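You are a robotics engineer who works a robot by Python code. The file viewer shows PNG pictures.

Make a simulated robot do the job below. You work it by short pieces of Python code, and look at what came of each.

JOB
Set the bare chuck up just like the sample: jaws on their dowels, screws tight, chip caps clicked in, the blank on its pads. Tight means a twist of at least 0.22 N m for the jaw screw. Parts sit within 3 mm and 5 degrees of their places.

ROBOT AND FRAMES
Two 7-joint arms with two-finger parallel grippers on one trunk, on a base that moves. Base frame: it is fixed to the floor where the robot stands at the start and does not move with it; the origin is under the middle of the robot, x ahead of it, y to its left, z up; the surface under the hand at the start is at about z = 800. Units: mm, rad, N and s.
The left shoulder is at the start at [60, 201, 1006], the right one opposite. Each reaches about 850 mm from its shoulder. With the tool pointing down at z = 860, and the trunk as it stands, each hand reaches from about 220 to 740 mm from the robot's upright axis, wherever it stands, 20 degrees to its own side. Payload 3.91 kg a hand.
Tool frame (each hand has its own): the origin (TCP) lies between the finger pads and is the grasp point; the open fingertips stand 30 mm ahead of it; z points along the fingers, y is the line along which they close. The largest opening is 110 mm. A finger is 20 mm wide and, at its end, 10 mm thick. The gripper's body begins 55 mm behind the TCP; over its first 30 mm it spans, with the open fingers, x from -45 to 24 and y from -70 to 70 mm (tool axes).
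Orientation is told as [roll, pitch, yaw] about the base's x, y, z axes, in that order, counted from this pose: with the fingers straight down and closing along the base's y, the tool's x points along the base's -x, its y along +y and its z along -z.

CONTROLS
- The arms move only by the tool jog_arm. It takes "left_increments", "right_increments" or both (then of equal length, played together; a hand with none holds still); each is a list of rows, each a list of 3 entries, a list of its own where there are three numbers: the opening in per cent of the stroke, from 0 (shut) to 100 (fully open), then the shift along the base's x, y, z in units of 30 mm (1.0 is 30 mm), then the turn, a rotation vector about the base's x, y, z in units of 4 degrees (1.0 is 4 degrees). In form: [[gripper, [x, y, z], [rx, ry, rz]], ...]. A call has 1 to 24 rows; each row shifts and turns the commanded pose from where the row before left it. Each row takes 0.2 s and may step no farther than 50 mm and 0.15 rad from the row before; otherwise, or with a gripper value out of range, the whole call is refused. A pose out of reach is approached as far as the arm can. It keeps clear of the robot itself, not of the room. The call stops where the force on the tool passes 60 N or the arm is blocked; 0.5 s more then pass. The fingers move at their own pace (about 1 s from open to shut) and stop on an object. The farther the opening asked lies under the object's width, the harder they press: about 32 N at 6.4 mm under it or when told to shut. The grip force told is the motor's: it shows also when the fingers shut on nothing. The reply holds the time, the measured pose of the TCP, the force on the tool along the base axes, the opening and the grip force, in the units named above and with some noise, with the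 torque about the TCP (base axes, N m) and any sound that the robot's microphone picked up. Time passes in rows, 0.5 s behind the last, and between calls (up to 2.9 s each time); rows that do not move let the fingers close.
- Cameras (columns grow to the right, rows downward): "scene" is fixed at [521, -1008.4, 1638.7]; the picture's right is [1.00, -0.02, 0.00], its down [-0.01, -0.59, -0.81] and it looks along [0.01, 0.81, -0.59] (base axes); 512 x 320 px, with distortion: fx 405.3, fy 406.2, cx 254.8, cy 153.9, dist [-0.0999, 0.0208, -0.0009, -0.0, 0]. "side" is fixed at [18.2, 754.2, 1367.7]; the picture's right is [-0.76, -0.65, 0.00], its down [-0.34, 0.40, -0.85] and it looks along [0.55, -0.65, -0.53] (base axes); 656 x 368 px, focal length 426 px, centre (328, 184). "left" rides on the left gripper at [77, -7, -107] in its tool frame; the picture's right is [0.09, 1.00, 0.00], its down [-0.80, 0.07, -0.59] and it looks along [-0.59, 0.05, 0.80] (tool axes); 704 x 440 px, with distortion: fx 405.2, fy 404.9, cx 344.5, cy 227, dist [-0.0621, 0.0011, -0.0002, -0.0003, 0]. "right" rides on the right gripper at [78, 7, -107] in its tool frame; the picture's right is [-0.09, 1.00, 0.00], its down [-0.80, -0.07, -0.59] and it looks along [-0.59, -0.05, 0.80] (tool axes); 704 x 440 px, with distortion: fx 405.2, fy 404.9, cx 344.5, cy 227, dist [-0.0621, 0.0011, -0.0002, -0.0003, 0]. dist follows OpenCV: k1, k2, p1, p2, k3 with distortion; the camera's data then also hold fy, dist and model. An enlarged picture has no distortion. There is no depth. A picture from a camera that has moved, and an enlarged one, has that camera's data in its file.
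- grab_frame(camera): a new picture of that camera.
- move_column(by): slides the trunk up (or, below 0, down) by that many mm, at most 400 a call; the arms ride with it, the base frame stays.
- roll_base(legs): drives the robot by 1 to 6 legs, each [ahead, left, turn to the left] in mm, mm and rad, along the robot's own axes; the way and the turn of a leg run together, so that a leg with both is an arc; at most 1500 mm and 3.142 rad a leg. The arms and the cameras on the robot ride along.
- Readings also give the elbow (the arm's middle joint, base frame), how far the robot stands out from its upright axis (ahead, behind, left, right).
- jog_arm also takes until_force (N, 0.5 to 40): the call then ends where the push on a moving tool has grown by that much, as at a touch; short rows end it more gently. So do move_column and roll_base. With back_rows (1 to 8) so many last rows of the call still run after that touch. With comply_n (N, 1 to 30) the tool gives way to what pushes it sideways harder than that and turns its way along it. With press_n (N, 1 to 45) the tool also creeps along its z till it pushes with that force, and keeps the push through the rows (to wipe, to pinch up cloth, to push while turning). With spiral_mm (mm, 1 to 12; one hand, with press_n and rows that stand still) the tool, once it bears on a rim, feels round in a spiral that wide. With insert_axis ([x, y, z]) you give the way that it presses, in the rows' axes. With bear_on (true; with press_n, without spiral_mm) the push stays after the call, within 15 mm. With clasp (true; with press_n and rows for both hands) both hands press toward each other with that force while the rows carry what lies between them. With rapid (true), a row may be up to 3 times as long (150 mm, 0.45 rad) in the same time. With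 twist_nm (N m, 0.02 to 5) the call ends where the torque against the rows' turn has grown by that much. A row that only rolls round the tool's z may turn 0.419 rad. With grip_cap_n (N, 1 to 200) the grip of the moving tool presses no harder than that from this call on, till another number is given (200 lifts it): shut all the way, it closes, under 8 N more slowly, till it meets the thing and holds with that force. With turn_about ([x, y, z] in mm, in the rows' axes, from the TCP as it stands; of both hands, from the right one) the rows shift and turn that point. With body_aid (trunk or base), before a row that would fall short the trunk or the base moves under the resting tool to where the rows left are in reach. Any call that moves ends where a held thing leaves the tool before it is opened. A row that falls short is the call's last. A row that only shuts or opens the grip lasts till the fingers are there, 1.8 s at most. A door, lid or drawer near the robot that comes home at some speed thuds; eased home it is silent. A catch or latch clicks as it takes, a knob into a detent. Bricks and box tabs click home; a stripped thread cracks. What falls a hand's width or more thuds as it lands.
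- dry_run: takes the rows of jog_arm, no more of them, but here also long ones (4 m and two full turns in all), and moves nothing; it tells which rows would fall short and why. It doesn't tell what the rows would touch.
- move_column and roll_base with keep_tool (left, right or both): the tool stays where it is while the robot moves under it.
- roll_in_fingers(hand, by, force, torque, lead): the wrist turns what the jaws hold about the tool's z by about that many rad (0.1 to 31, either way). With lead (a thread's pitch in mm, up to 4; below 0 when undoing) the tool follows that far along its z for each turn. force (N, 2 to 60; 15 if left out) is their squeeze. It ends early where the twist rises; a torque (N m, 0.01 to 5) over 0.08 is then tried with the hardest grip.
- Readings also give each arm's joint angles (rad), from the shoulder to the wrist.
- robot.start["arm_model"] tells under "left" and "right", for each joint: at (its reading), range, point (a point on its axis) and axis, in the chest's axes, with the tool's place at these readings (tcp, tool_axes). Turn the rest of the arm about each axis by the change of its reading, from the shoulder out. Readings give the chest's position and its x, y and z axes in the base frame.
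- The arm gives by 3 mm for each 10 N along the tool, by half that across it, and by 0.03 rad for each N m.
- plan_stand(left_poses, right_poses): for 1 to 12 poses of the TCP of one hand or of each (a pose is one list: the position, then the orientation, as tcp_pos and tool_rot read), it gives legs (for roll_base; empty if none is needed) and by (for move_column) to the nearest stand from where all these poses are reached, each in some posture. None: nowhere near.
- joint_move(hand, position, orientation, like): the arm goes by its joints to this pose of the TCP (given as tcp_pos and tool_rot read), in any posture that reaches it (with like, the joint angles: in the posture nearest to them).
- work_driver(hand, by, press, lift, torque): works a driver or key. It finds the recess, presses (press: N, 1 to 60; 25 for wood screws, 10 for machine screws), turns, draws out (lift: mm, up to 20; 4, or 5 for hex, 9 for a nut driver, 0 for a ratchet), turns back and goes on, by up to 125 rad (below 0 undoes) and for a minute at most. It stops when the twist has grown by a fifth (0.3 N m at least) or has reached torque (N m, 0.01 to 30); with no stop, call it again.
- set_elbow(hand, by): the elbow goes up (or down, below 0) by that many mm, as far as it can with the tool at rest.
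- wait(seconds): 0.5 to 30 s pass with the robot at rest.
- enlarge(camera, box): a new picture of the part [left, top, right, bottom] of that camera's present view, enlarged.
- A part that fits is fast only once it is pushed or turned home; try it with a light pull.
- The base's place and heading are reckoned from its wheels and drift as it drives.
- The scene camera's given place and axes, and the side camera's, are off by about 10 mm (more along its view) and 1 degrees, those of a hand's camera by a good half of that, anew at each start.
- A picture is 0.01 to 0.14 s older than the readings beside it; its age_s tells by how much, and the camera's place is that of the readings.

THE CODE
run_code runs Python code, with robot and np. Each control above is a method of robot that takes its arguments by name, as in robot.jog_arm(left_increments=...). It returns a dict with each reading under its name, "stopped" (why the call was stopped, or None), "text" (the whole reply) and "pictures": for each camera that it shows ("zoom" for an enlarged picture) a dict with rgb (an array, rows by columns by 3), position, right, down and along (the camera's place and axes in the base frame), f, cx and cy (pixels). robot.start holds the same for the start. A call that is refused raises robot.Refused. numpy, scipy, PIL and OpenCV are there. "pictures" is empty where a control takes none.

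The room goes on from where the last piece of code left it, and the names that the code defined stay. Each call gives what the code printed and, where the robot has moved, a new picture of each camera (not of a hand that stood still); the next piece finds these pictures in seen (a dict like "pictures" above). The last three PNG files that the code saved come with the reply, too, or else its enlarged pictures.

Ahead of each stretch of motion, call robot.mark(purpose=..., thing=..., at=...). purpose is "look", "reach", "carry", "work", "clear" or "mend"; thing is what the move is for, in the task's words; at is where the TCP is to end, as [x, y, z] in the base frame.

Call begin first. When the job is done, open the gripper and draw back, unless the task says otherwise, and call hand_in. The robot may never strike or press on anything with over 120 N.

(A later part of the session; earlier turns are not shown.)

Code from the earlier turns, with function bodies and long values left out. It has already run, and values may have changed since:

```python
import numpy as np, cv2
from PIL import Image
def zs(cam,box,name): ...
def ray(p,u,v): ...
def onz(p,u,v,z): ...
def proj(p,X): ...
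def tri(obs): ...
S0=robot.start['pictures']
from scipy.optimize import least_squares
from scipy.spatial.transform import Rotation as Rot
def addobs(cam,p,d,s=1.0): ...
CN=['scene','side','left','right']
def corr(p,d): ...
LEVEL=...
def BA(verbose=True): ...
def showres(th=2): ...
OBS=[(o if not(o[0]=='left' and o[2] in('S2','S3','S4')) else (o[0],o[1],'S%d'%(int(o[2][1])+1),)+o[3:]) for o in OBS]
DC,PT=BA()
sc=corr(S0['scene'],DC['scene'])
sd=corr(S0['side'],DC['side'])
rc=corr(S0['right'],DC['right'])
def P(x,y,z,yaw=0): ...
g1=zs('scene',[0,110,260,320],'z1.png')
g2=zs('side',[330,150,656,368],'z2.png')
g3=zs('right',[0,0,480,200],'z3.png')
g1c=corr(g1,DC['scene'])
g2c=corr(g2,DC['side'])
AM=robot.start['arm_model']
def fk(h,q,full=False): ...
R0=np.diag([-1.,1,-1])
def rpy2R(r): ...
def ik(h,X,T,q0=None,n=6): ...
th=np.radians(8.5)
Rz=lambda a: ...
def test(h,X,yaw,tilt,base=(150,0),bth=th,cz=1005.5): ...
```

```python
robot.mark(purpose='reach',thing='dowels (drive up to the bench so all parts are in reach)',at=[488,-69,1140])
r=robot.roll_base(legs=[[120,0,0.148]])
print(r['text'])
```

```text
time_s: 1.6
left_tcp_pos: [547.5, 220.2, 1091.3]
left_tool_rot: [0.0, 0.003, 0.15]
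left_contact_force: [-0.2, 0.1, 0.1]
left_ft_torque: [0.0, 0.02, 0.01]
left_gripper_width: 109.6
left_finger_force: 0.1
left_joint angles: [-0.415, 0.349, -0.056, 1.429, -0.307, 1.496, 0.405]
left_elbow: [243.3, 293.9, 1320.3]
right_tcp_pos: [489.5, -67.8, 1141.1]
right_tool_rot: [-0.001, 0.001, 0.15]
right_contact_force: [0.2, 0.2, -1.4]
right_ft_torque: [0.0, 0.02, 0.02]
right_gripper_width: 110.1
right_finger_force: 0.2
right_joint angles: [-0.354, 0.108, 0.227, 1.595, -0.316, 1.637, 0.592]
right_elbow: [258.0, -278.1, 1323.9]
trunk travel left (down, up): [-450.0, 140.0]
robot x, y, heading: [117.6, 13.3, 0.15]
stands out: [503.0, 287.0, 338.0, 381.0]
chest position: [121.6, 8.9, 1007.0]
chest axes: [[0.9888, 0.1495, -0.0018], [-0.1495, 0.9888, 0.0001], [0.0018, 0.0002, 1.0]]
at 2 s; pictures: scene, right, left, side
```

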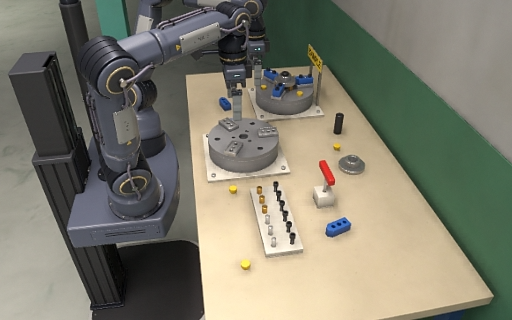

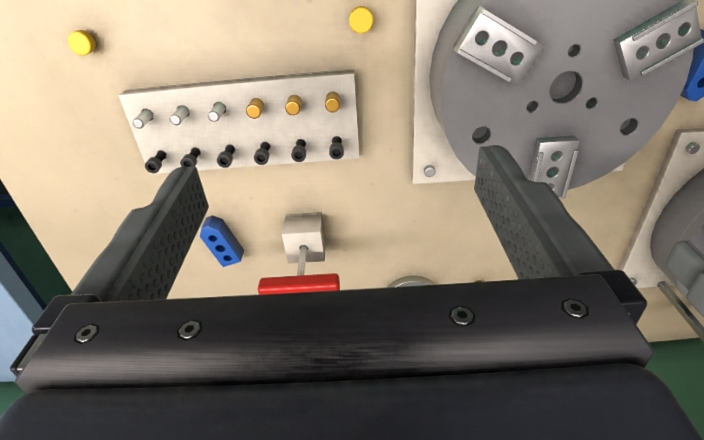

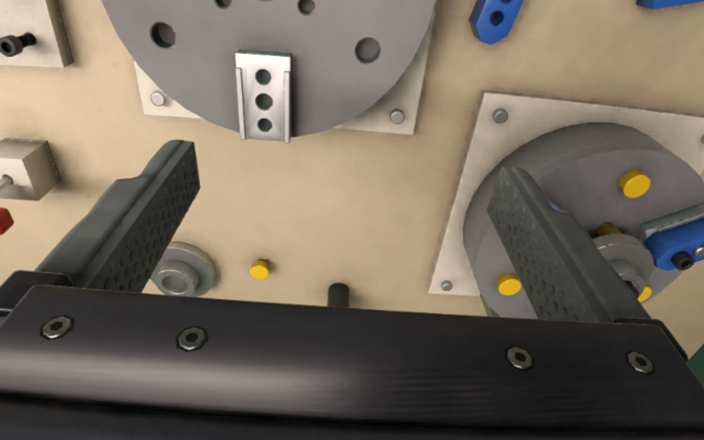

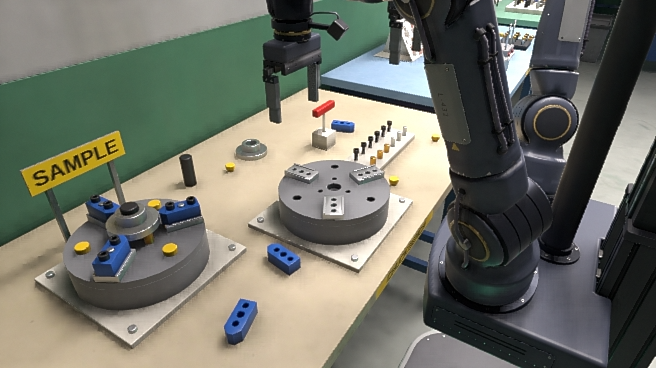

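```python
from scipy.ndimage import map_coordinates, gaussian_filter
SZ={'left':(704,440),'right':(704,440),'scene':(512,320),'side':(656,368)}
def avgpose(cam,n=6):
    ps=[robot.grab_frame(camera=cam)['pictures'][cam] for i in range(n)]
    q=dict(ps[-1])
    for k in('position','right','down','along'): q[k]=np.mean([p[k] for p in ps],0)
    q['sd']=(np.std([p['position'] for p in ps],0),np.std([p['along'] for p in ps],0)*1000)
    q['cam']=cam
    return q
def zoomat(V,X,half=None,mm=15):
    cam=V['cam']; Vc=corr(V,DC[cam]); uv=proj(Vc,X)[0]; W,H=SZ[cam]
    dist=(np.array(X)-Vc['position'])@Vc['along']
    h=max(H/12,mm/dist*V['f']*1.3) if half is None else half; w=h*W/H
    l=min(max(uv[0]-w,0),W-2*w); t=min(max(uv[1]-h,0),H-2*h)
    z=robot.enlarge(camera=cam,box=[int(round(l)),int(round(t)),int(round(l+2*w)),int(round(t+2*h))])['pictures']['zoom']
    z=dict(z)
    for k in('position','right','down','along'): z[k]=V[k]
    z['cam']=cam; z['view']=V.get('id')
    return z
def rect(zc,X,half,res=0.1):
    g=np.arange(-half,half+res/2,res); gx,gy=np.meshgrid(g,g,indexing='ij')  # rows=+x, cols=+y
    uv=proj(zc,np.stack([X[0]+gx.ravel(),X[1]+gy.ravel(),np.full(gx.size,X[2])],1))
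    return cv2.remap(zc['rgb'],uv[:,0].reshape(gx.shape).astype(np.float32),uv[:,1].reshape(gx.shape).astype(np.float32),cv2.INTER_CUBIC)
def fitcircle(im,res,r,search,dr=0.4,mask=None):
    n=im.shape[0]; c0=(n-1)/2
    L=np.sqrt(gaussian_filter(im.astype(float),(0.15/res,0.15/res,0))+4)
    gx=np.gradient(L,axis=0); gy=np.gradient(L,axis=1)
    A=np.linspace(0,2*np.pi,72,endpoint=False)
    if mask is not None: A=A[mask(A)]
    ca,sa=np.cos(A),np.sin(A)
    def G(px,py):
        i=np.clip(np.round(px).astype(int),0,n-1);j=np.clip(np.round(py).astype(int),0,n-1)
        return np.linalg.norm(gx[i,j]*ca[:,None]+gy[i,j]*sa[:,None],axis=-1)
    best=None; s=np.arange(-search,search+.01,0.15)/res; DX,DY=np.meshgrid(s,s,indexing='ij')
    for rr in np.arange(r-dr,r+dr+.01,0.1):
        sc_=np.sqrt(G(c0+DX.ravel()[:,None]+rr/res*ca,c0+DY.ravel()[:,None]+rr/res*sa)).mean(1); k=sc_.argmax()
        if best is None or sc_[k]>best[0]: best=(sc_[k],DX.ravel()[k],DY.ravel()[k],rr/res)
    _,cx,cy,rr=best
    for it in range(2):
        t=np.arange(-.35,.351,.025)/res
        px=c0+cx+(rr+t[:,None])*ca; py=c0+cy+(rr+t[:,None])*sa
        g=np.sqrt(sum((map_coordinates(gx[...,c],[px,py],order=1)*ca+map_coordinates(gy[...,c],[px,py],order=1)*sa)**2 for c in range(3)))
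        k=g.argmax(0); w=np.sqrt(g.max(0)); w=np.minimum(w/np.median(w),1)*((k>0)&(k<len(t)-1))
        ex=cx+(rr+t[k])*ca; ey=cy+(rr+t[k])*sa
        f=least_squares(lambda x:np.r_[w*(np.hypot(ex-x[0],ey-x[1])-x[2])*res,.3*(x[2]*res-r)],[cx,cy,rr],loss='cauchy',f_scale=.08)
        cx,cy,rr=f.x
    return cx*res,cy*res,rr*res,float(np.median(np.abs(f.fun)))
TILES=[]
def meas(V,name,X,r,search=3,dr=0.4,mask=None,z=None,quiet=False):
    X=np.array(X,float)
    z=zoomat(V,X,mm=r+search+2) if z is None else z
    zc=corr(z,DC[V['cam']]); half=r+search+2; res=0.07 if half<14 else half/200
    im=rect(zc,X,half,res); dx,dy,rr,e=fitcircle(im,res,r,search,dr,mask)
    C=X+[dx,dy,0]; uv=proj(zc,C)[0]
    t=cv2.resize(im,(240,240),interpolation=cv2.INTER_AREA); s=240/im.shape[0]; c0=(im.shape[0]-1)/2
    for a in np.linspace(0,2*np.pi,24,endpoint=False):
        cv2.circle(t,(int(round((c0+(dy+rr*np.sin(a))/res+.5)*s-.5)),int(round((c0+(dx+rr*np.cos(a))/res+.5)*s-.5))),0,(255,0,0),1)
    cv2.putText(t,name,(3,14),0,.5,(0,255,0),1); TILES.append(t)
    if not quiet: print(name,C,'d',np.array([dx,dy]),'r %.2f e %.3f'%(rr,e))
    return dict(name=name,C=C,r=rr,e=e,z={k:v for k,v in z.items() if k!='rgb'},uv=uv)
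def sheet(fn='z1.png',cols=5):
    global TILES
    T=TILES+[np.zeros((240,240,3),np.uint8)]*((-len(TILES))%cols if len(TILES)>cols else 0)
    Image.fromarray(np.vstack([np.hstack(T[i:i+cols]) for i in range(0,len(T),cols)])).save(fn); TILES=[]
VR1=avgpose('right'); VL1=avgpose('left'); VR1['id']='R1'; VL1['id']='L1'
print(VR1['sd'],VL1['sd'])
RAD={'O':13,'Pa':5,'Pb':5,'Pc':5,'Ca':8,'Cb':8,'Cc':8}
for s in 'ABC': RAD.update({s+'i':5,s+'m':5.8,s+'o':5})
MR1=[meas(VR1,k,PT[k],RAD[k],search=5,dr=1.0) for k in ['O','Pa','Pb','Pc','Cb','Cc','Ai','Am','Bi','Bm','Bo','Ci','Cm','Co']]
sheet('z1.png')
ML1=[meas(VL1,k,PT[k],RAD[k],search=5,dr=1.0) for k in ['Pc','Cb','Cc','Ai','Am','Ao']]
sheet('z2.png')
```

```text
(array([0., 0., 0.]), array([0., 0., 0.])) (array([0., 0., 0.]), array([0., 0., 0.]))
O [510.32 149.78 870.79] d [-0.44  1.91] r 13.99 e 0.060
Pa [476.64 143.19 870.77] d [-0.45  0.21] r 5.35 e 0.010
Pb [531.76 121.56 870.79] d [-0.59  0.23] r 5.36 e 0.001
Pc [522.91 180.11 870.78] d [-0.68  0.15] r 5.37 e 0.022
Cb [565.62  79.09 870.81] d [-0.56  0.37] r 8.96 e 0.021
Cc [542.74 230.7  870.67] d [-0.89  0.08] r 8.99 e 0.034
Ai [576.01 158.12 883.13] d [-1.08 -0.24] r 5.54 e 0.023
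Am [594.93 160.98 883.15] d [-1.15  0.34] r 6.33 e 0.025
Bi [486.35  86.85 883.16] d [-0.19  0.6 ] r 6.18 e 0.008
Bm [479.32  69.03 883.15] d [-0.25  0.62] r 6.97 e 0.008
Bo [472.33  51.19 883.19] d [-0.52  0.97] r 6.17 e 0.009
Ci [469.01 200.06 883.14] d [-0.68  0.07] r 5.56 e 0.019
Cm [457.09 214.95 883.17] d [-0.49 -0.1 ] r 6.35 e 0.021
Co [445.17 229.91 883.17] d [-0.57 -0.25] r 5.54 e 0.018
Pc [521.84 180.86 870.78] d [-1.74  0.9 ] r 5.36 e 0.013
Cb [564.23  80.06 870.81] d [-1.94  1.35] r 8.93 e 0.018
Cc [541.78 231.23 870.67] d [-1.85  0.61] r 8.95 e 0.024
Ai [575.07 158.74 883.13] d [-2.02  0.38] r 6.15 e 0.020
Am [593.93 161.56 883.15] d [-2.15  0.92] r 6.95 e 0.021
Ao [612.88 164.34 883.13] d [-2.24  0.88] r 6.15 e 0.002
at 2 s; pictures: z1.png, z2.png
```

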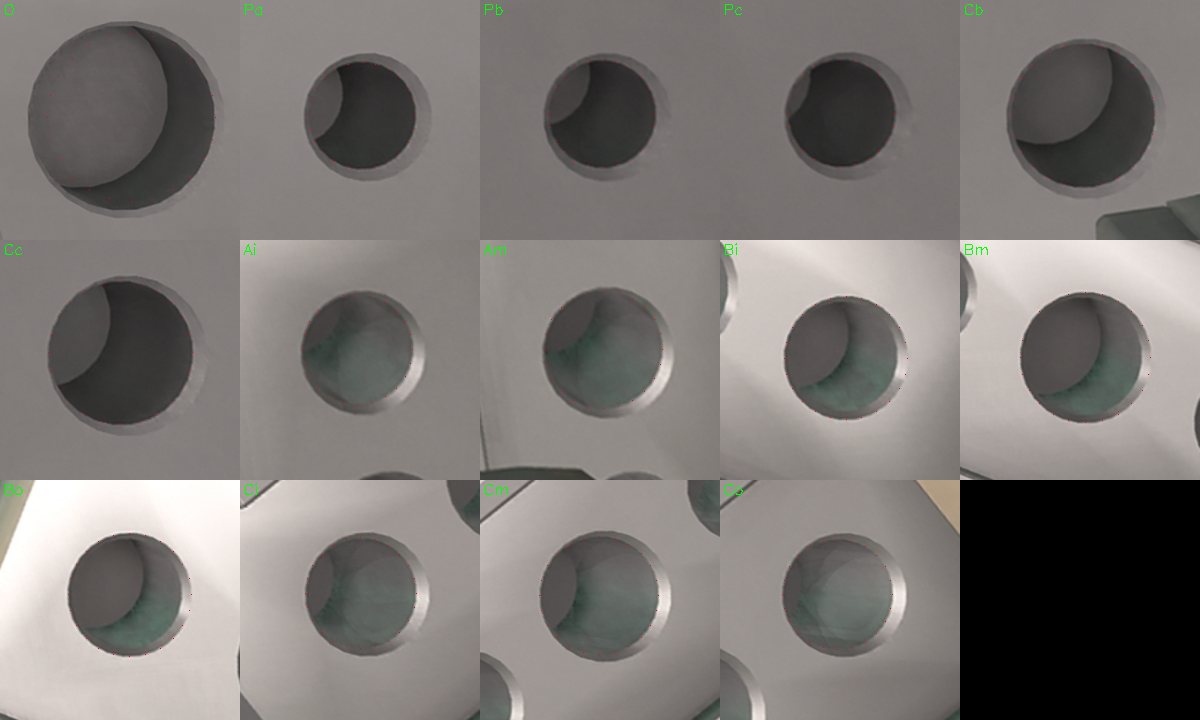

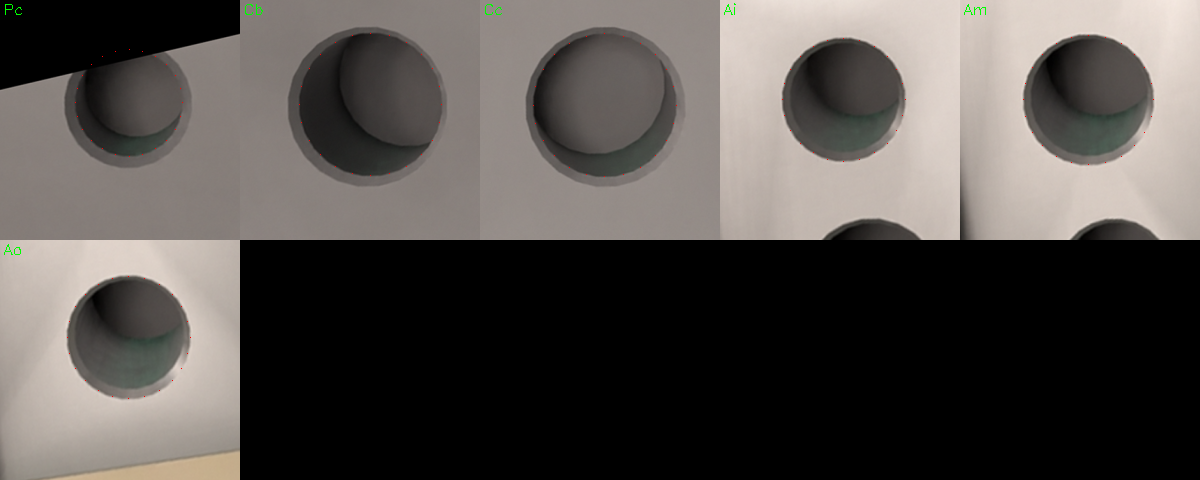

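```python
f1=zs('right',[130,150,250,225],'z1.png')
f2=zs('right',[440,130,560,205],'z2.png')
f3=zs('right',[100,60,380,300],'z3.png')
def toolpose(r,h): return np.array(r[h+'_tcp_pos'],float), rpy2R(r[h+'_tool_rot'])
print(r['right_tcp_pos'],r['right_tool_rot'],VR1['position'],VR1['along'],VR1['right'])
for i in range(4):
    q=robot.grab_frame(camera='right'); print(q.keys() if i==0 else '',q.get('right_tcp_pos'),q.get('right_tool_rot'),q['pictures']['right']['position'],q.get('time_s'))
```

```text
[489.5, -67.8, 1141.1] [-0.001, 0.001, 0.15] [ 413.7  -71.3 1248.7] [ 0.59  0.04 -0.81] [-0.06  1.    0.  ]
dict_keys(['stopped', 'text', 'taken', 'pictures']) None None [ 413.7  -71.3 1248.7] None
 None None [ 413.7  -71.3 1248.7] None
 None None [ 413.7  -71.3 1248.7] None
 None None [ 413.7  -71.3 1248.7] None
at 2 s; pictures: z1.png, z2.png, z3.png
```

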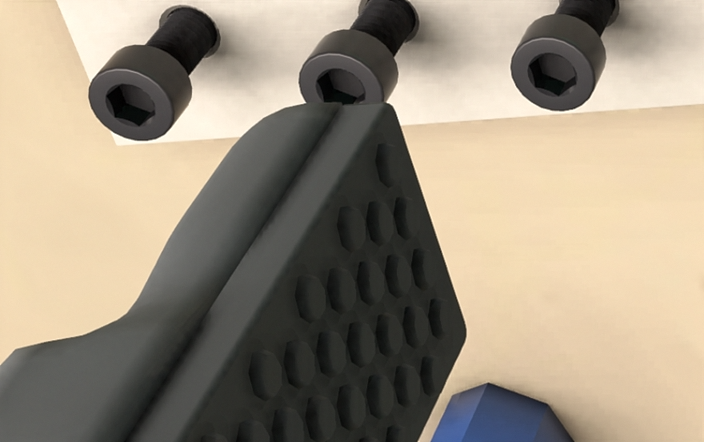

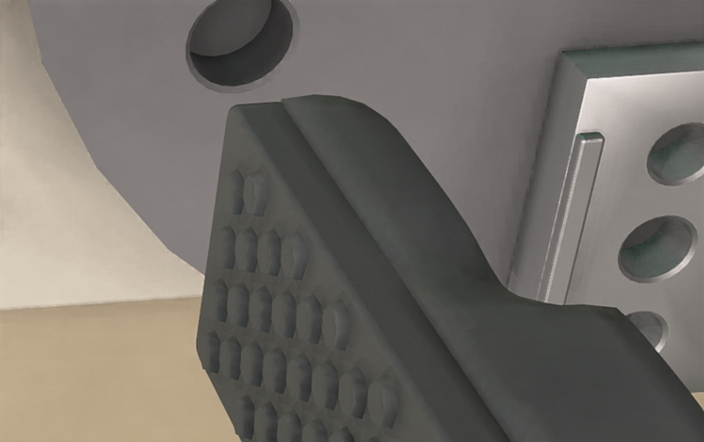

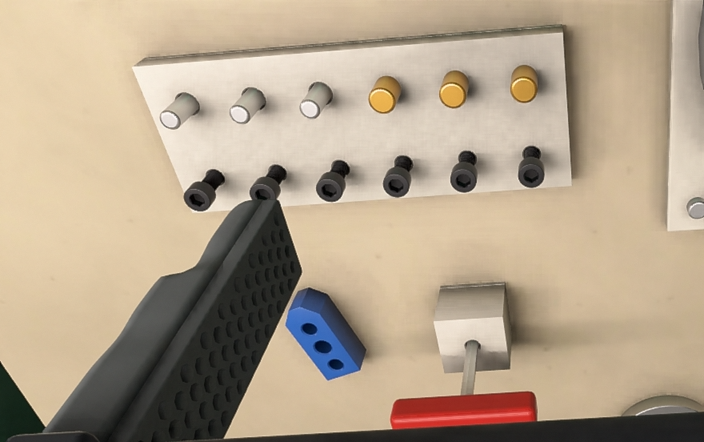

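```python
np.set_printoptions(precision=3)
for i in range(5):
    q=robot.wait(seconds=0.5); p=robot.grab_frame(camera='right')['pictures']['right']
    X,T=toolpose(q,'right')
    print(q['right_tcp_pos'],q['right_tool_rot'],p['position'],p['along']*1000,T.T@(p['position']-X), fk('right',q['right_joint angles'])[0],q['chest position'])
np.set_printoptions(precision=2)
m=[meas(VR1,k,PT[k],r_,search=3,dr=1.2) for k,r_ in [('D1',5),('D2',5),('D3',5),('Pd1',7),('Pd2',7),('Pd3',7),('S1',8),('S2',8),('S3',8),('S4',8),('S6',8),('K1',12),('K2',12),('J3i',6),('J3o',6)]]
sheet()
```

```text
[489.0, -68.4, 1140.7] [-0.001, 0.001, 0.15] [ 411.3  -73.1 1247.6] [ 591.7   35.9 -805.4] [  77.637    6.857 -106.829] [ 350.361 -131.005  136.842] [121.2, 8.8, 1007.0]
[488.9, -68.4, 1140.7] [-0.001, 0.001, 0.15] [ 411.2  -73.1 1247.7] [ 591.6   35.9 -805.4] [  77.637    6.857 -106.929] [ 350.361 -131.005  136.842] [121.1, 8.8, 1007.0]
[488.8, -68.4, 1140.7] [-0.001, 0.001, 0.15] [ 411.2  -73.1 1247.7] [ 591.6   35.9 -805.4] [  77.538    6.842 -106.929] [ 350.361 -131.005  136.842] [120.4, 9.0, 1006.0]
[488.9, -68.3, 1140.7] [-0.001, 0.001, 0.15] [ 411.2  -73.1 1247.7] [ 591.6   35.9 -805.4] [  77.652    6.758 -106.929] [ 350.361 -131.005  136.842] [120.5, 9.0, 1006.0]
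[488.9, -68.3, 1140.7] [-0.001, 0.001, 0.15] [ 411.2  -73.1 1247.7] [ 591.6   35.9 -805.4] [  77.652    6.758 -106.929] [ 350.361 -131.005  136.842] [120.5, 9.0, 1006.0]
D1 [ 578.28 -198.21  839.22] d [-0.32  0.44] r 6.00 e 0.022
D2 [ 584.63 -240.19  839.22] d [-0.04 -0.26] r 4.77 e 0.056
D3 [ 590.95 -281.85  839.25] d [-0.46  0.31] r 5.99 e 0.022
Pd1 [559.49 -72.84 833.75] d [-0.31  0.78] r 8.01 e 0.023
Pd2 [ 565.86 -114.72  833.73] d [-0.34  0.45] r 8.00 e 0.021
Pd3 [ 572.19 -156.53  833.76] d [-0.04  0.51] r 8.00 e 0.021
S1 [609.42 -65.28 844.51] d [-0.51  0.94] r 8.01 e 0.033
S2 [ 615.8  -107.13  844.48] d [0.15 0.41] r 8.00 e 0.032
S3 [ 622.23 -149.    844.4 ] d [0.29 0.03] r 8.01 e 0.032
S4 [ 628.5  -190.93  844.48] d [0.25 0.43] r 8.00 e 0.029
S6 [ 641.19 -274.69  844.48] d [ 0.14 -0.06] r 7.99 e 0.029
K1 [478.36 -49.56 812.3 ] d [-0.15  0.65] r 12.04 e 0.029
K2 [ 516.57 -339.85  812.38] d [ 0.21 -0.18] r 12.09 e 0.029
J3i [ 759.94 -224.4   820.38] d [-0.74  1.59] r 5.51 e 0.020
J3o [ 794.52 -207.93  820.31] d [-0.56  1.45] r 5.51 e 0.023
at 4 s; pictures: scene, side, z1.png
```

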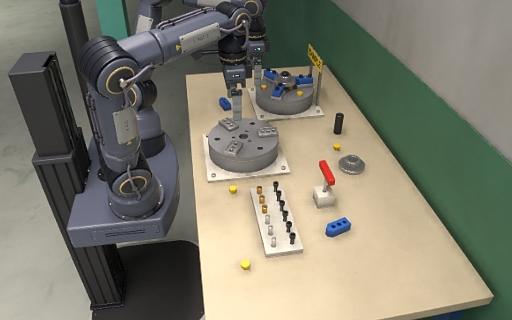

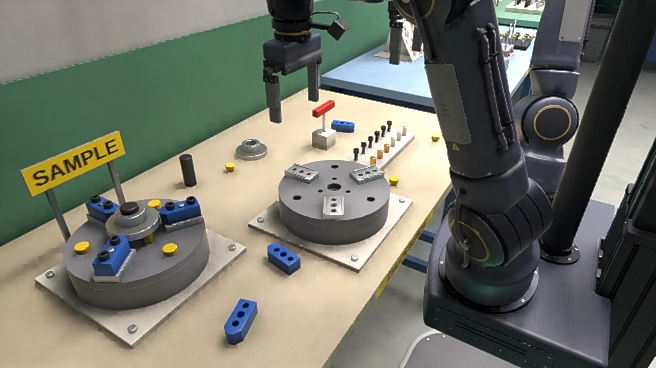

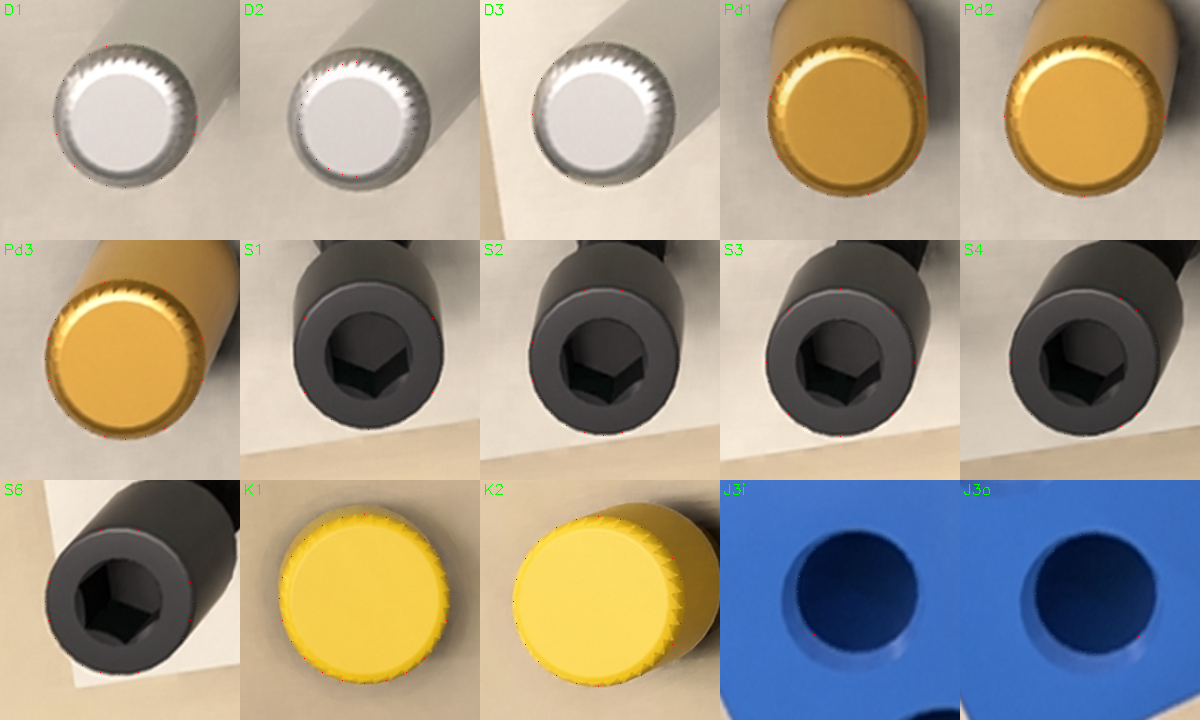

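```python
def view(cam,id_):
    q=dict(robot.grab_frame(camera=cam)['pictures'][cam]); q['cam']=cam; q['id']=id_; return q
VR1b=view('right','R1b'); VL1b=view('left','L1b')
np.set_printoptions(precision=4)
for a_,b_ in((VR1,VR1b),(VL1,VL1b)): print(a_['position'],b_['position'],a_['along'],b_['along'],a_['right'],b_['right'])
np.set_printoptions(precision=2)
for V in (VR1,VR1b):
    [meas(V,k,PT[k],r_,search=5,dr=.15) for k,r_ in [('Pb',5.35),('Cc',8.95),('Bm',6.96)]]
for V in (VL1,VL1b):
    [meas(V,k,PT[k],r_,search=5,dr=.15) for k,r_ in [('Cc',8.95),('Am',6.96)]]
TILES=[]
print(q['text'])
```

```text
[ 413.7  -71.3 1248.7] [ 411.2  -73.1 1247.7] [ 0.5917  0.0375 -0.8053] [ 0.5916  0.0359 -0.8054] [-0.0631  0.998   0.0002] [-0.0611  0.9981 -0.0004]
[ 471.4  200.1 1197.8] [ 470.9  199.7 1199.8] [ 0.5768  0.1378 -0.8052] [ 0.5764  0.1379 -0.8055] [-0.2344  0.9722 -0.0015] [-0.2339  0.9723 -0.0008]
Pb [531.7  121.93 870.79] d [-0.64  0.6 ] r 5.36 e 0.009
Cc [542.61 231.11 870.67] d [-1.02  0.49] r 9.00 e 0.030
Bm [479.29  69.37 883.15] d [-0.28  0.97] r 6.98 e 0.011
Pb [529.14 119.15 870.79] d [-3.21 -2.17] r 5.34 e 0.002
Cc [540.27 227.9  870.67] d [-3.36 -2.72] r 8.97 e 0.027
Bm [476.86  66.84 883.15] d [-2.71 -1.57] r 6.96 e 0.010
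Cc [541.82 231.28 870.67] d [-1.81  0.66] r 8.94 e 0.021
Am [593.95 161.65 883.15] d [-2.13  1.01] r 6.95 e 0.004
Cc [541.55 231.18 870.67] d [-2.09  0.57] r 9.00 e 0.021
Am [593.98 161.1  883.15] d [-2.1   0.46] r 6.99 e 0.017
time_s: 4.2
left_tcp_pos: [546.2, 218.3, 1091.6]
left_tool_rot: [0.0, 0.003, 0.149]
left_contact_force: [-0.1, -0.2, 1.1]
left_mean force: [0.13, -0.07, -0.37]
left_ft_torque: [-0.03, -0.03, -0.02]
left_gripper_width: 109.6
left_finger_force: 0.1
left_joint angles: [-0.415, 0.349, -0.056, 1.429, -0.309, 1.496, 0.407]
left_elbow: [243.3, 293.9, 1320.3]
right_tcp_pos: [488.9, -68.3, 1140.7]
right_tool_rot: [-0.001, 0.001, 0.15]
right_contact_force: [0.3, 0.6, 0.2]
right_mean force: [-0.11, -0.24, 0.16]
right_ft_torque: [0.02, -0.01, 0.0]
right_gripper_width: 110.1
right_finger_force: 0.0
right_joint angles: [-0.354, 0.106, 0.227, 1.595, -0.314, 1.637, 0.592]
right_elbow: [257.9, -277.8, 1326.0]
trunk travel left (down, up): [-450.0, 140.0]
robot x, y, heading: [117.5, 13.2, 0.15]
stands out: [502.0, 287.0, 338.0, 381.0]
chest position: [120.5, 9.0, 1006.0]
chest axes: [[0.9888, 0.1493, -0.0015], [-0.1493, 0.9888, 0.0001], [0.0014, 0.0002, 1.0]]
at 4 s; pictures: 109_zoom.png, 110_zoom.png, 111_zoom.png
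```

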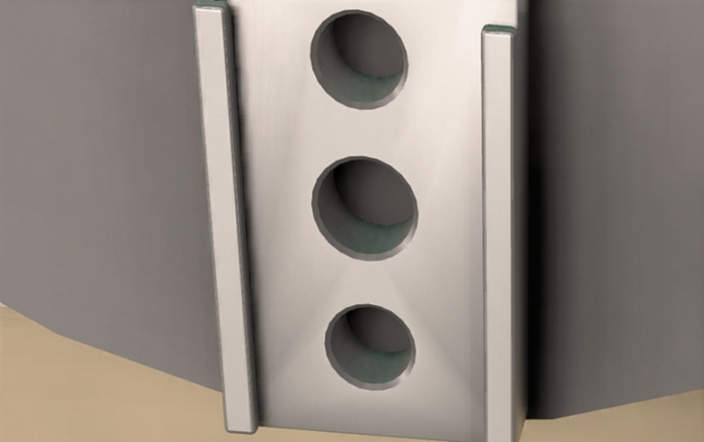

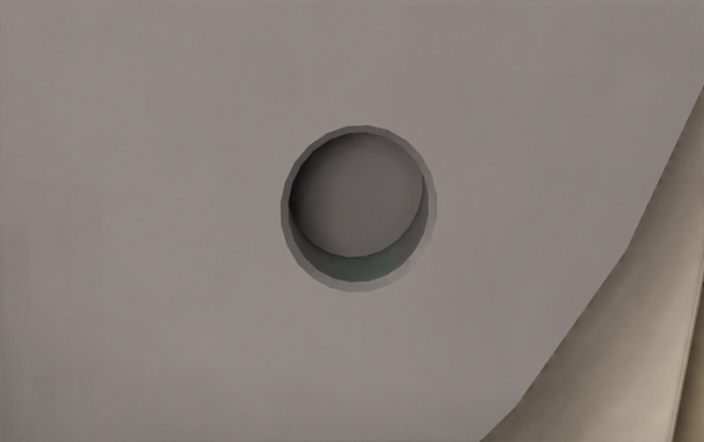

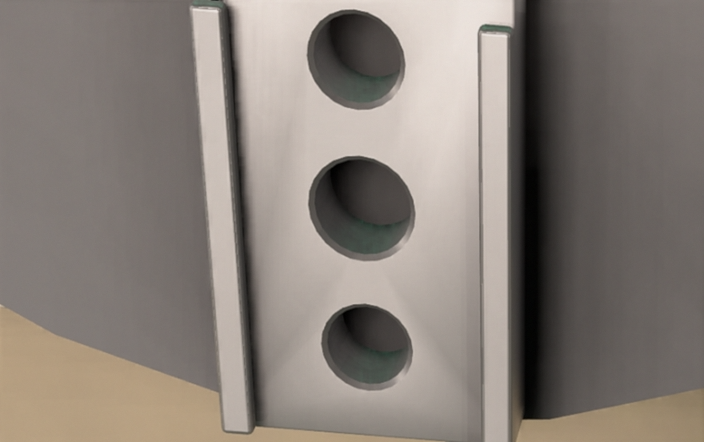

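```python
f4=zs('left',[130,125,250,200],'z1.png')
f5=zs('left',[450,150,570,225],'z2.png')
MOUNT={}
for h,V in(('right',VR1b),('left',VL1b)):
    X,T=toolpose(q,h)
    MOUNT[h]=dict(position=T.T@(V['position']-X),right=T.T@V['right'],down=T.T@V['down'],along=T.T@V['along'])
    np.set_printoptions(precision=4);print(h,MOUNT[h]);np.set_printoptions(precision=2)
def intool(z,h,d=None):
    p=dict(z);p.update(MOUNT[h]);return corr(p,DC[h] if d is None else d)
def ony(p,u,v,y):
    o,d=ray(p,u,v); return o+d*(y-o[1])/d[1]
for d in (np.zeros(6),DC['right']):
    print(ony(intool(f2,'right',d),229,105,55),ony(intool(f2,'right',d),195,357,55),ony(intool(f1,'right',d),392,102,-55),ony(intool(f1,'right',d),468,338,-55))
```

```text
right {'position': array([  77.6518,    6.7583, -106.9292]), 'right': array([-0.0887,  0.996 , -0.0007]), 'down': array([-0.8017, -0.0719, -0.5935]), 'along': array([-0.5911, -0.0521,  0.8049])}
left {'position': array([  77.5511,   -7.2157, -107.9678]), 'right': array([0.087 , 0.9962, 0.0011]), 'down': array([-0.8006,  0.0705, -0.595 ]), 'along': array([-0.5929,  0.0508,  0.8037])}
[ 2.98 55.   42.79] [-18.44  55.    43.69] [ 11.69 -55.    28.01] [ -6.39 -55.    27.18]
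[ 7.12 55.   39.61] [-13.96  55.    39.75] [ 15.54 -55.    23.69] [ -2.68 -55.    23.25]
at 4 s; pictures: z1.png, z2.png
```

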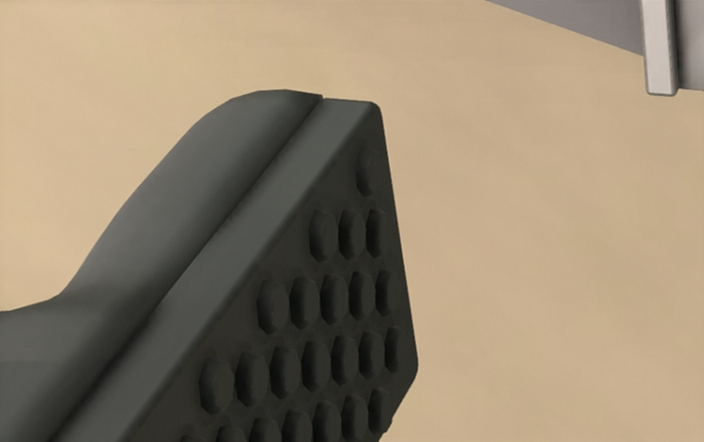

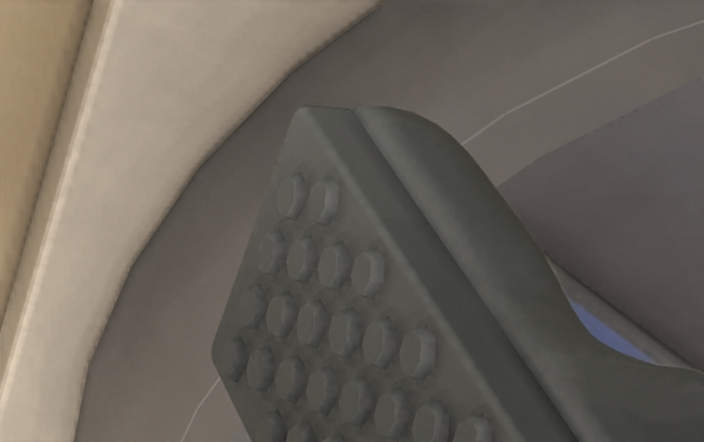

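```python
FING={'right':[(f2,229,105,1,1),(f2,195,357,-1,1),(f1,392,102,1,-1),(f1,468,338,-1,-1)],
      'left':[(f5,298,106,1,1),(f5,210,357,-1,1),(f4,379,102,1,-1),(f4,419,372,-1,-1)]}
GAP={'right':55.05,'left':54.8}
# observations: dict(view,cam,p,name,uv,s)
OB=[dict(view=(o[0]+'0'),cam=o[0],p={k:v for k,v in o[1].items() if k!='rgb'},name=o[2],uv=(o[3],o[4]),s=1.5) for o in OBS]
RAD={'O':15.35,'Pa':5.35,'Pb':5.35,'Pc':5.35,'Ca':8.95,'Cb':8.95,'Cc':8.95}
for s in 'ABC': RAD.update({s+'i':6.16,s+'m':6.96,s+'o':6.16})
for i in '123': RAD.update({'D'+i:6,'Pd'+i:8,'K'+i:12.04,'J'+i+'i':5.51,'J'+i+'o':5.51,'J'+i+'m':6.25})
for i in '123456': RAD['S'+i]=8
def addm(V,ms,s=0.8):
    for m in ms: OB.append(dict(view=V['id'],cam=V['cam'],p=m['z'],name=m['name'],uv=tuple(m['uv']),s=s))
def measall(V,names,search=3,off=(0,0,0),dr=.12,emax=.06):
    ms=[meas(V,k,PT[k]+off,RAD[k],search=search,dr=dr) for k in names]
    return [m for m in ms if m['e']<emax]
ms=measall(VR1b,['O','Pa','Pb','Pc','Cb','Cc','Ai','Am','Bi','Bm','Bo','Ci','Cm','Co','D1','D2','D3','Pd1','Pd2','Pd3','S1','S2','S3','S4','S6','K1','K2','J3i','J3o'],search=2.5,off=np.array([-2.7,-2,0]))
addm(VR1b,ms); sheet('z1.png',cols=8)
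ms=measall(VL1b,['Cb','Cc','Ai','Am','Ao','J1i','K3','S1'],search=4,off=np.array([-2,.5,0]))
addm(VL1b,ms); sheet('z2.png')
```

```text
O [507.81 145.55 870.79] d [-0.24 -0.31] r 15.48 e 0.075
Pa [474.25 140.79 870.77] d [-0.14 -0.19] r 5.35 e 0.003
Pb [529.22 119.13 870.79] d [-0.43 -0.2 ] r 5.34 e 0.005
Pc [520.39 177.46 870.78] d [-0.49 -0.5 ] r 5.35 e 0.023
Cb [562.9   76.77 870.81] d [-0.57  0.05] r 8.94 e 0.017
Cc [540.28 227.89 870.67] d [-0.66 -0.73] r 8.97 e 0.026
Ai [573.75 156.05 883.13] d [-0.64 -0.31] r 6.17 e 0.015
Am [592.66 158.93 883.15] d [-0.71  0.28] r 6.96 e 0.018
Bi [483.85  84.57 883.16] d [0.01 0.32] r 6.16 e 0.007
Bm [476.85  66.84 883.15] d [-0.02  0.43] r 6.95 e 0.014
Bo [469.83  49.02 883.19] d [-0.33  0.81] r 6.15 e 0.015
Ci [466.83 198.1  883.14] d [-0.16  0.11] r 6.17 e 0.010
Cm [454.97 213.04 883.17] d [ 0.09 -0.  ] r 6.97 e 0.021
Co [443.07 227.94 883.17] d [ 0.02 -0.21] r 6.17 e 0.019
D1 [ 575.1  -200.29  839.22] d [-0.8   0.35] r 5.98 e 0.021
D2 [ 581.39 -242.    839.22] d [-0.58 -0.07] r 5.98 e 0.018
D3 [ 587.6  -283.76  839.25] d [-1.11  0.4 ] r 5.98 e 0.018
Pd1 [556.55 -75.2  833.75] d [-0.54  0.41] r 7.98 e 0.021
Pd2 [ 562.84 -116.92  833.73] d [-0.66  0.26] r 7.99 e 0.022
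Pd3 [ 569.06 -158.71  833.76] d [-0.48  0.33] r 7.97 e 0.018
S1 [606.43 -67.75 844.51] d [-0.8   0.47] r 8.00 e 0.032
S2 [ 612.68 -109.52  844.48] d [-0.28  0.02] r 7.99 e 0.034
S3 [ 619.03 -151.27  844.4 ] d [-0.21 -0.24] r 7.99 e 0.028
S4 [ 625.22 -193.08  844.48] d [-0.33  0.28] r 7.98 e 0.035
S6 [ 637.74 -276.74  844.48] d [-0.62 -0.1 ] r 7.97 e 0.022
K1 [475.7  -51.79 812.3 ] d [-0.11  0.42] r 12.00 e 0.028
K2 [ 513.28 -341.55  812.38] d [-0.38  0.12] r 12.07 e 0.027
J3i [ 756.38 -226.82  820.38] d [-1.6   1.17] r 5.51 e 0.017
J3o [ 790.94 -210.54  820.31] d [-1.44  0.84] r 5.50 e 0.023
Cb [564.03  79.19 870.81] d [-0.14 -0.03] r 8.98 e 0.021
Cc [541.52 231.2  870.67] d [-0.11  0.09] r 9.00 e 0.024
Ai [574.99 158.27 883.13] d [-0.1  -0.59] r 6.18 e 0.012
Am [593.98 161.09 883.15] d [-0.1  -0.05] r 6.99 e 0.004
Ao [613.01 163.88 883.13] d [-0.12 -0.08] r 6.18 e 0.014
J1i [500.46 334.61 820.34] d [ 0.19 -0.22] r 5.57 e 0.007
K3 [843.64 171.38 812.41] d [0.5  0.03] r 12.06 e 0.029
S1 [607.29 -66.57 844.51] d [-0.63 -0.86] r 7.97 e 0.029
at 4 s; pictures: z1.png, z2.png
```

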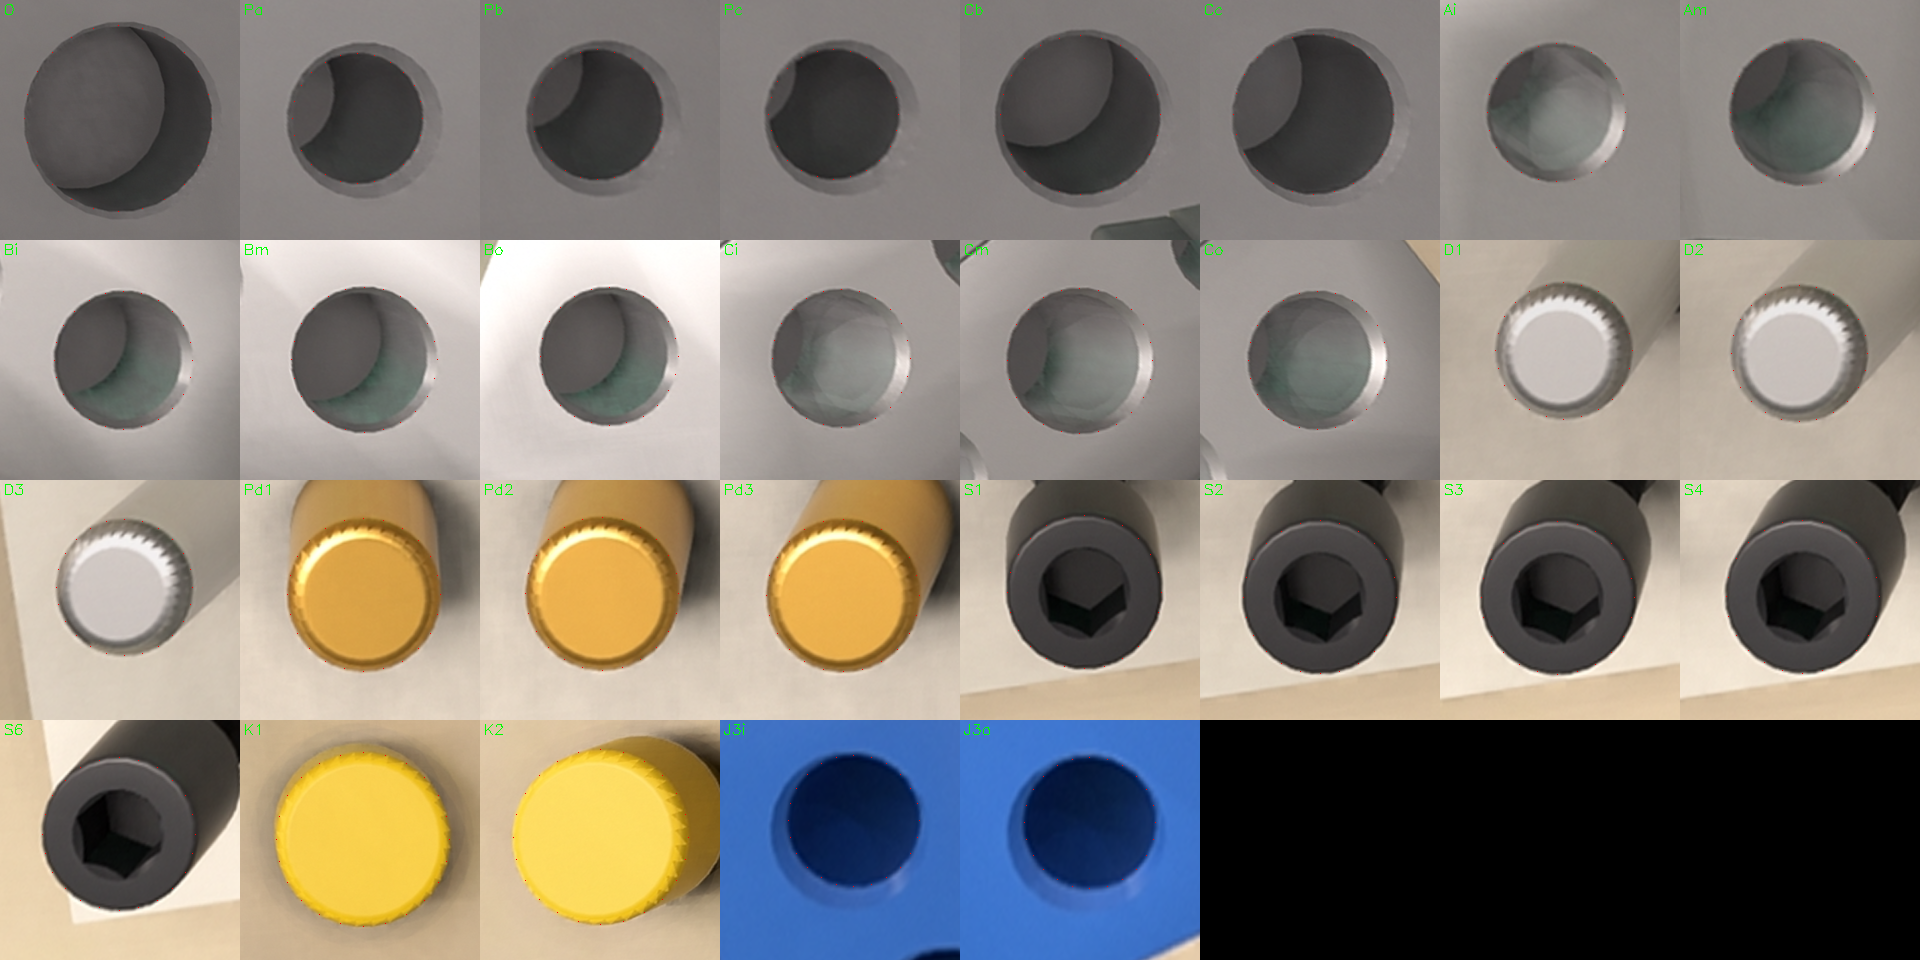

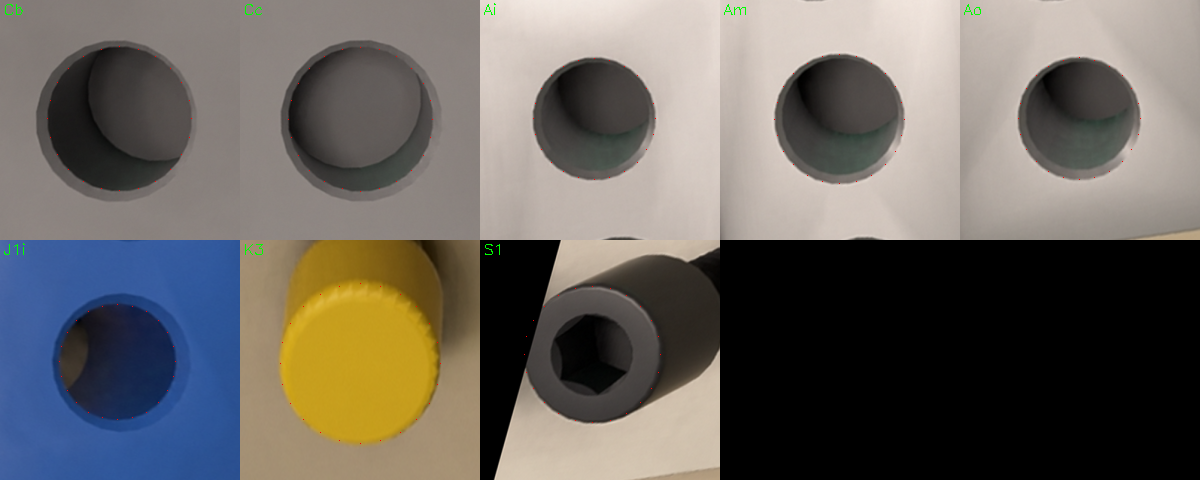

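```python
from scipy.sparse import lil_matrix
for h,sg in(('right',1),('left',-1)):
    Rm=Rz(sg*np.arcsin(.0886)); s_,c_=.59345,np.sqrt(1-.59345**2)
    MOUNT[h]=dict(position=np.array([77.55,sg*6.9,-106.9]),right=Rm@[0,1,0],down=Rm@[-c_,0,-s_],along=Rm@[-s_,0,c_])
def camR(p): return np.stack([p['right'],p['down'],p['along']],1)
def wshift(p,d,about):
    R=Rot.from_rotvec(d[3:6]).as_matrix(); q=dict(p)
    q['position']=about+R@(p['position']-about)+d[:3]
    for k in('right','down','along'): q[k]=R@p[k]
    return q
def toolof(p,h):
    M=MOUNT[h]; U,_,Vt=np.linalg.svd(camR(p)); T=U@Vt@camR(M).T
    return np.array(p['position'])-T@M['position'],T
DV={}; ODO=np.zeros(3); EXTRA=[]
def BA2(verbose=True):
    global DC,PT,DV,ODO,FP
    names=sorted({o['name'] for o in OB}); idx={n:i for i,n in enumerate(names)}
    views=sorted({o['view'] for o in OB if o['cam'] in('left','right')}); vi={v:i for i,v in enumerate(views)}
    G={}
    for o in OB:
        p=o['p']; 
        if 'xn' not in o:
            _,d=ray(p,*o['uv']); c=np.linalg.solve(camR(p),d); o['xn']=c[:2]/c[2]; o['w']=p['f']/o['s']
        G.setdefault(o['view'],[]).append(o)
    GG=[(v,g[0]['cam'],{k:np.array(g[0]['p'][k],float) for k in('position','right','down','along')},np.array([idx[o['name']] for o in g]),np.array([o['xn'] for o in g]),np.array([[o['w']] for o in g])) for v,g in G.items()]
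    nv=len(views)
    def unpack(x): return x[:24].reshape(4,6),x[24:27],x[27:30],x[30:30+6*nv].reshape(-1,6),x[30+6*nv:].reshape(-1,3)
    def res(x):
        D,od,fp,VV,X=unpack(x); r=[]
        for v,cam,p,ii,xn,w in GG:
            if v in vi: p=wshift(p,VV[vi[v]],toolof(p,cam)[0])
            if v.endswith('0') and v[:-1]==cam: p=wshift(p,np.array([od[0],od[1],0,0,0,od[2]]),np.zeros(3))
            q=corr(p,D[CN.index(cam)]); c=(X[ii]-q['position'])@camR(q)
            r.append(((c[:,:2]/c[:,2:]-xn)*w).ravel())
        for h in FING:
            for z,u,v,sx,sy in FING[h]:
                r.append((proj(intool(z,h,D[CN.index(h)]),[sx*fp[0],sy*(GAP[h]+fp[1]),fp[2]])[0]-[u,v])/3)
        r.append((fp-[9.8,.3,29.8])/[.5,.5,.4])
        for i in range(4): r.append(D[i]/((1 if i<2 else .55)*np.array([7,7,12,.012,.012,.012])))
        r.append(od/[3,3,.004]); r.append((VV/[.8,.8,.8,.0012,.0012,.0012]).ravel())
        for g in LEVEL:
            z=X[[idx[n] for n in g if n in idx],2]; r.append((z-z.mean())/0.05)
        return np.concatenate(r)
    x0=np.r_[np.array([DC[c] for c in CN]).ravel(),ODO,[9.8,.3,29.8],np.array([DV.get(v,np.zeros(6)) for v in views]).ravel(),np.array([PT[n] for n in names]).ravel()]
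    s=least_squares(res,x0,x_scale='jac',loss='soft_l1',max_nfev=25)
    D,ODO,FP,VV,X=unpack(s.x); DC={CN[i]:D[i] for i in range(4)}; PT.update({n:X[idx[n]] for n in names}); DV={v:VV[vi[v]] for v in views}
    if verbose:
        cov=np.linalg.inv(s.jac.T@s.jac); sd_=np.sqrt(np.diag(cov))
        print('rms',np.sqrt(np.mean(s.fun**2)),'odo',ODO*[1,1,1000],'fp',FP)
        for i in range(4): print(CN[i],D[i,:3],np.degrees(D[i,3:]),'sd',sd_[6*i:6*i+3],np.degrees(sd_[6*i+3:6*i+6]))
        for v in views: print(v,DV[v][:3],DV[v][3:]*1000)
import time; t0=time.time(); BA2(); print(time.time()-t0)
for k,v in PT.items(): print(k,v)
for h in FING:
    print([ (proj(intool(z,h),[sx*FP[0],sy*(GAP[h]+FP[1]),FP[2]])[0]-[u,v]).round(1) for z,u,v,sx,sy in FING[h]])
```

```text
rms 0.38366422506706443 odo [-1.67  0.23 -1.71] fp [ 9.63 -0.27 29.87]
scene [ 7.23 -8.98  7.15] [-0.21  0.21 -0.13] sd [3.68 4.22 5.91] [0.15 0.14 0.14]
side [-2.69 -1.7   0.28] [-0.33  0.22 -0.21] sd [2.44 2.43 4.07] [0.09 0.13 0.1 ]
left [ 0.23 -0.64  9.36] [-0.04 -0.56 -0.13] sd [0.38 0.57 2.17] [0.17 0.12 0.08]
right [ 0.8   0.28 -4.11] [-0.18  0.69 -0.45] sd [0.44 0.57 2.33] [0.15 0.13 0.08]
L1b [ 0.54 -0.05 -0.73] [0.5  0.08 0.04]
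R1b [ 0.88 -0.7   0.18] [ 0.76 -0.2  -0.04]
left0 [ 0.16  1.1  -0.03] [-0.11 -0.08 -0.51]
right0 [-0.45 -1.19 -0.19] [-0.84  0.21 -0.1 ]
4.176024675369263
Ai [576.28 159.11 883.43]
Am [595.18 162.   883.43]
Ao [614.12 164.83 883.42]
BL [876.04  71.32 829.08]
Bi [486.48  87.32 883.43]
Bm [479.53  69.55 883.43]
Bo [472.57  51.72 883.43]
Ca [423.14 135.62 870.49]
Cb [565.91  80.06 870.49]
Cc [542.81 231.5  870.48]
Ci [469.17 200.83 883.43]
Cm [457.26 215.76 883.43]
Co [445.33 230.65 883.42]
D1 [ 578.61 -197.29  839.42]
D2 [ 584.98 -238.96  839.42]
D3 [ 591.35 -280.74  839.42]
J1i [501.45 334.47 820.3 ]
J1m [482.3  335.37 820.29]
J1o [463.36 336.02 820.3 ]
J2i [423.75 500.57 820.3 ]
J2m [432.24 482.86 820.3 ]
J2o [440.17 465.5  820.3 ]
J3i [ 760.36 -223.49  820.3 ]
J3o [ 794.88 -207.07  820.3 ]
K1 [478.75 -49.04 812.68]
K2 [ 517.11 -338.56  812.68]
K3 [844.09 173.2  812.68]
KH [ 752.52 -100.44  840.  ]
O [510.47 148.78 870.49]
PIN [866.34 281.77 874.3 ]
Pa [476.85 143.86 870.49]
Pb [532.   122.34 870.49]
Pc [523.02 180.78 870.49]
Pd1 [559.73 -72.24 833.93]
Pd2 [ 566.13 -113.93  833.93]
Pd3 [ 572.46 -155.72  833.93]
S1 [609.54 -64.7  844.79]
S2 [ 615.89 -106.39  844.78]
S3 [ 622.31 -148.09  844.78]
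S4 [ 628.64 -189.92  844.78]
S5 [ 634.83 -231.29  844.78]
S6 [ 641.39 -273.51  844.78]
[array([0.4, 0.4]), array([ 0.7, -4.1]), array([0.5, 1.9]), array([2.1, 0.2])]
[array([ 2. , -2.4]), array([-0.2, -0.4]), array([-1.5,  0.2]), array([-0.8,  3. ])]
at 4 s; pictures: none, as the robot has not moved
```

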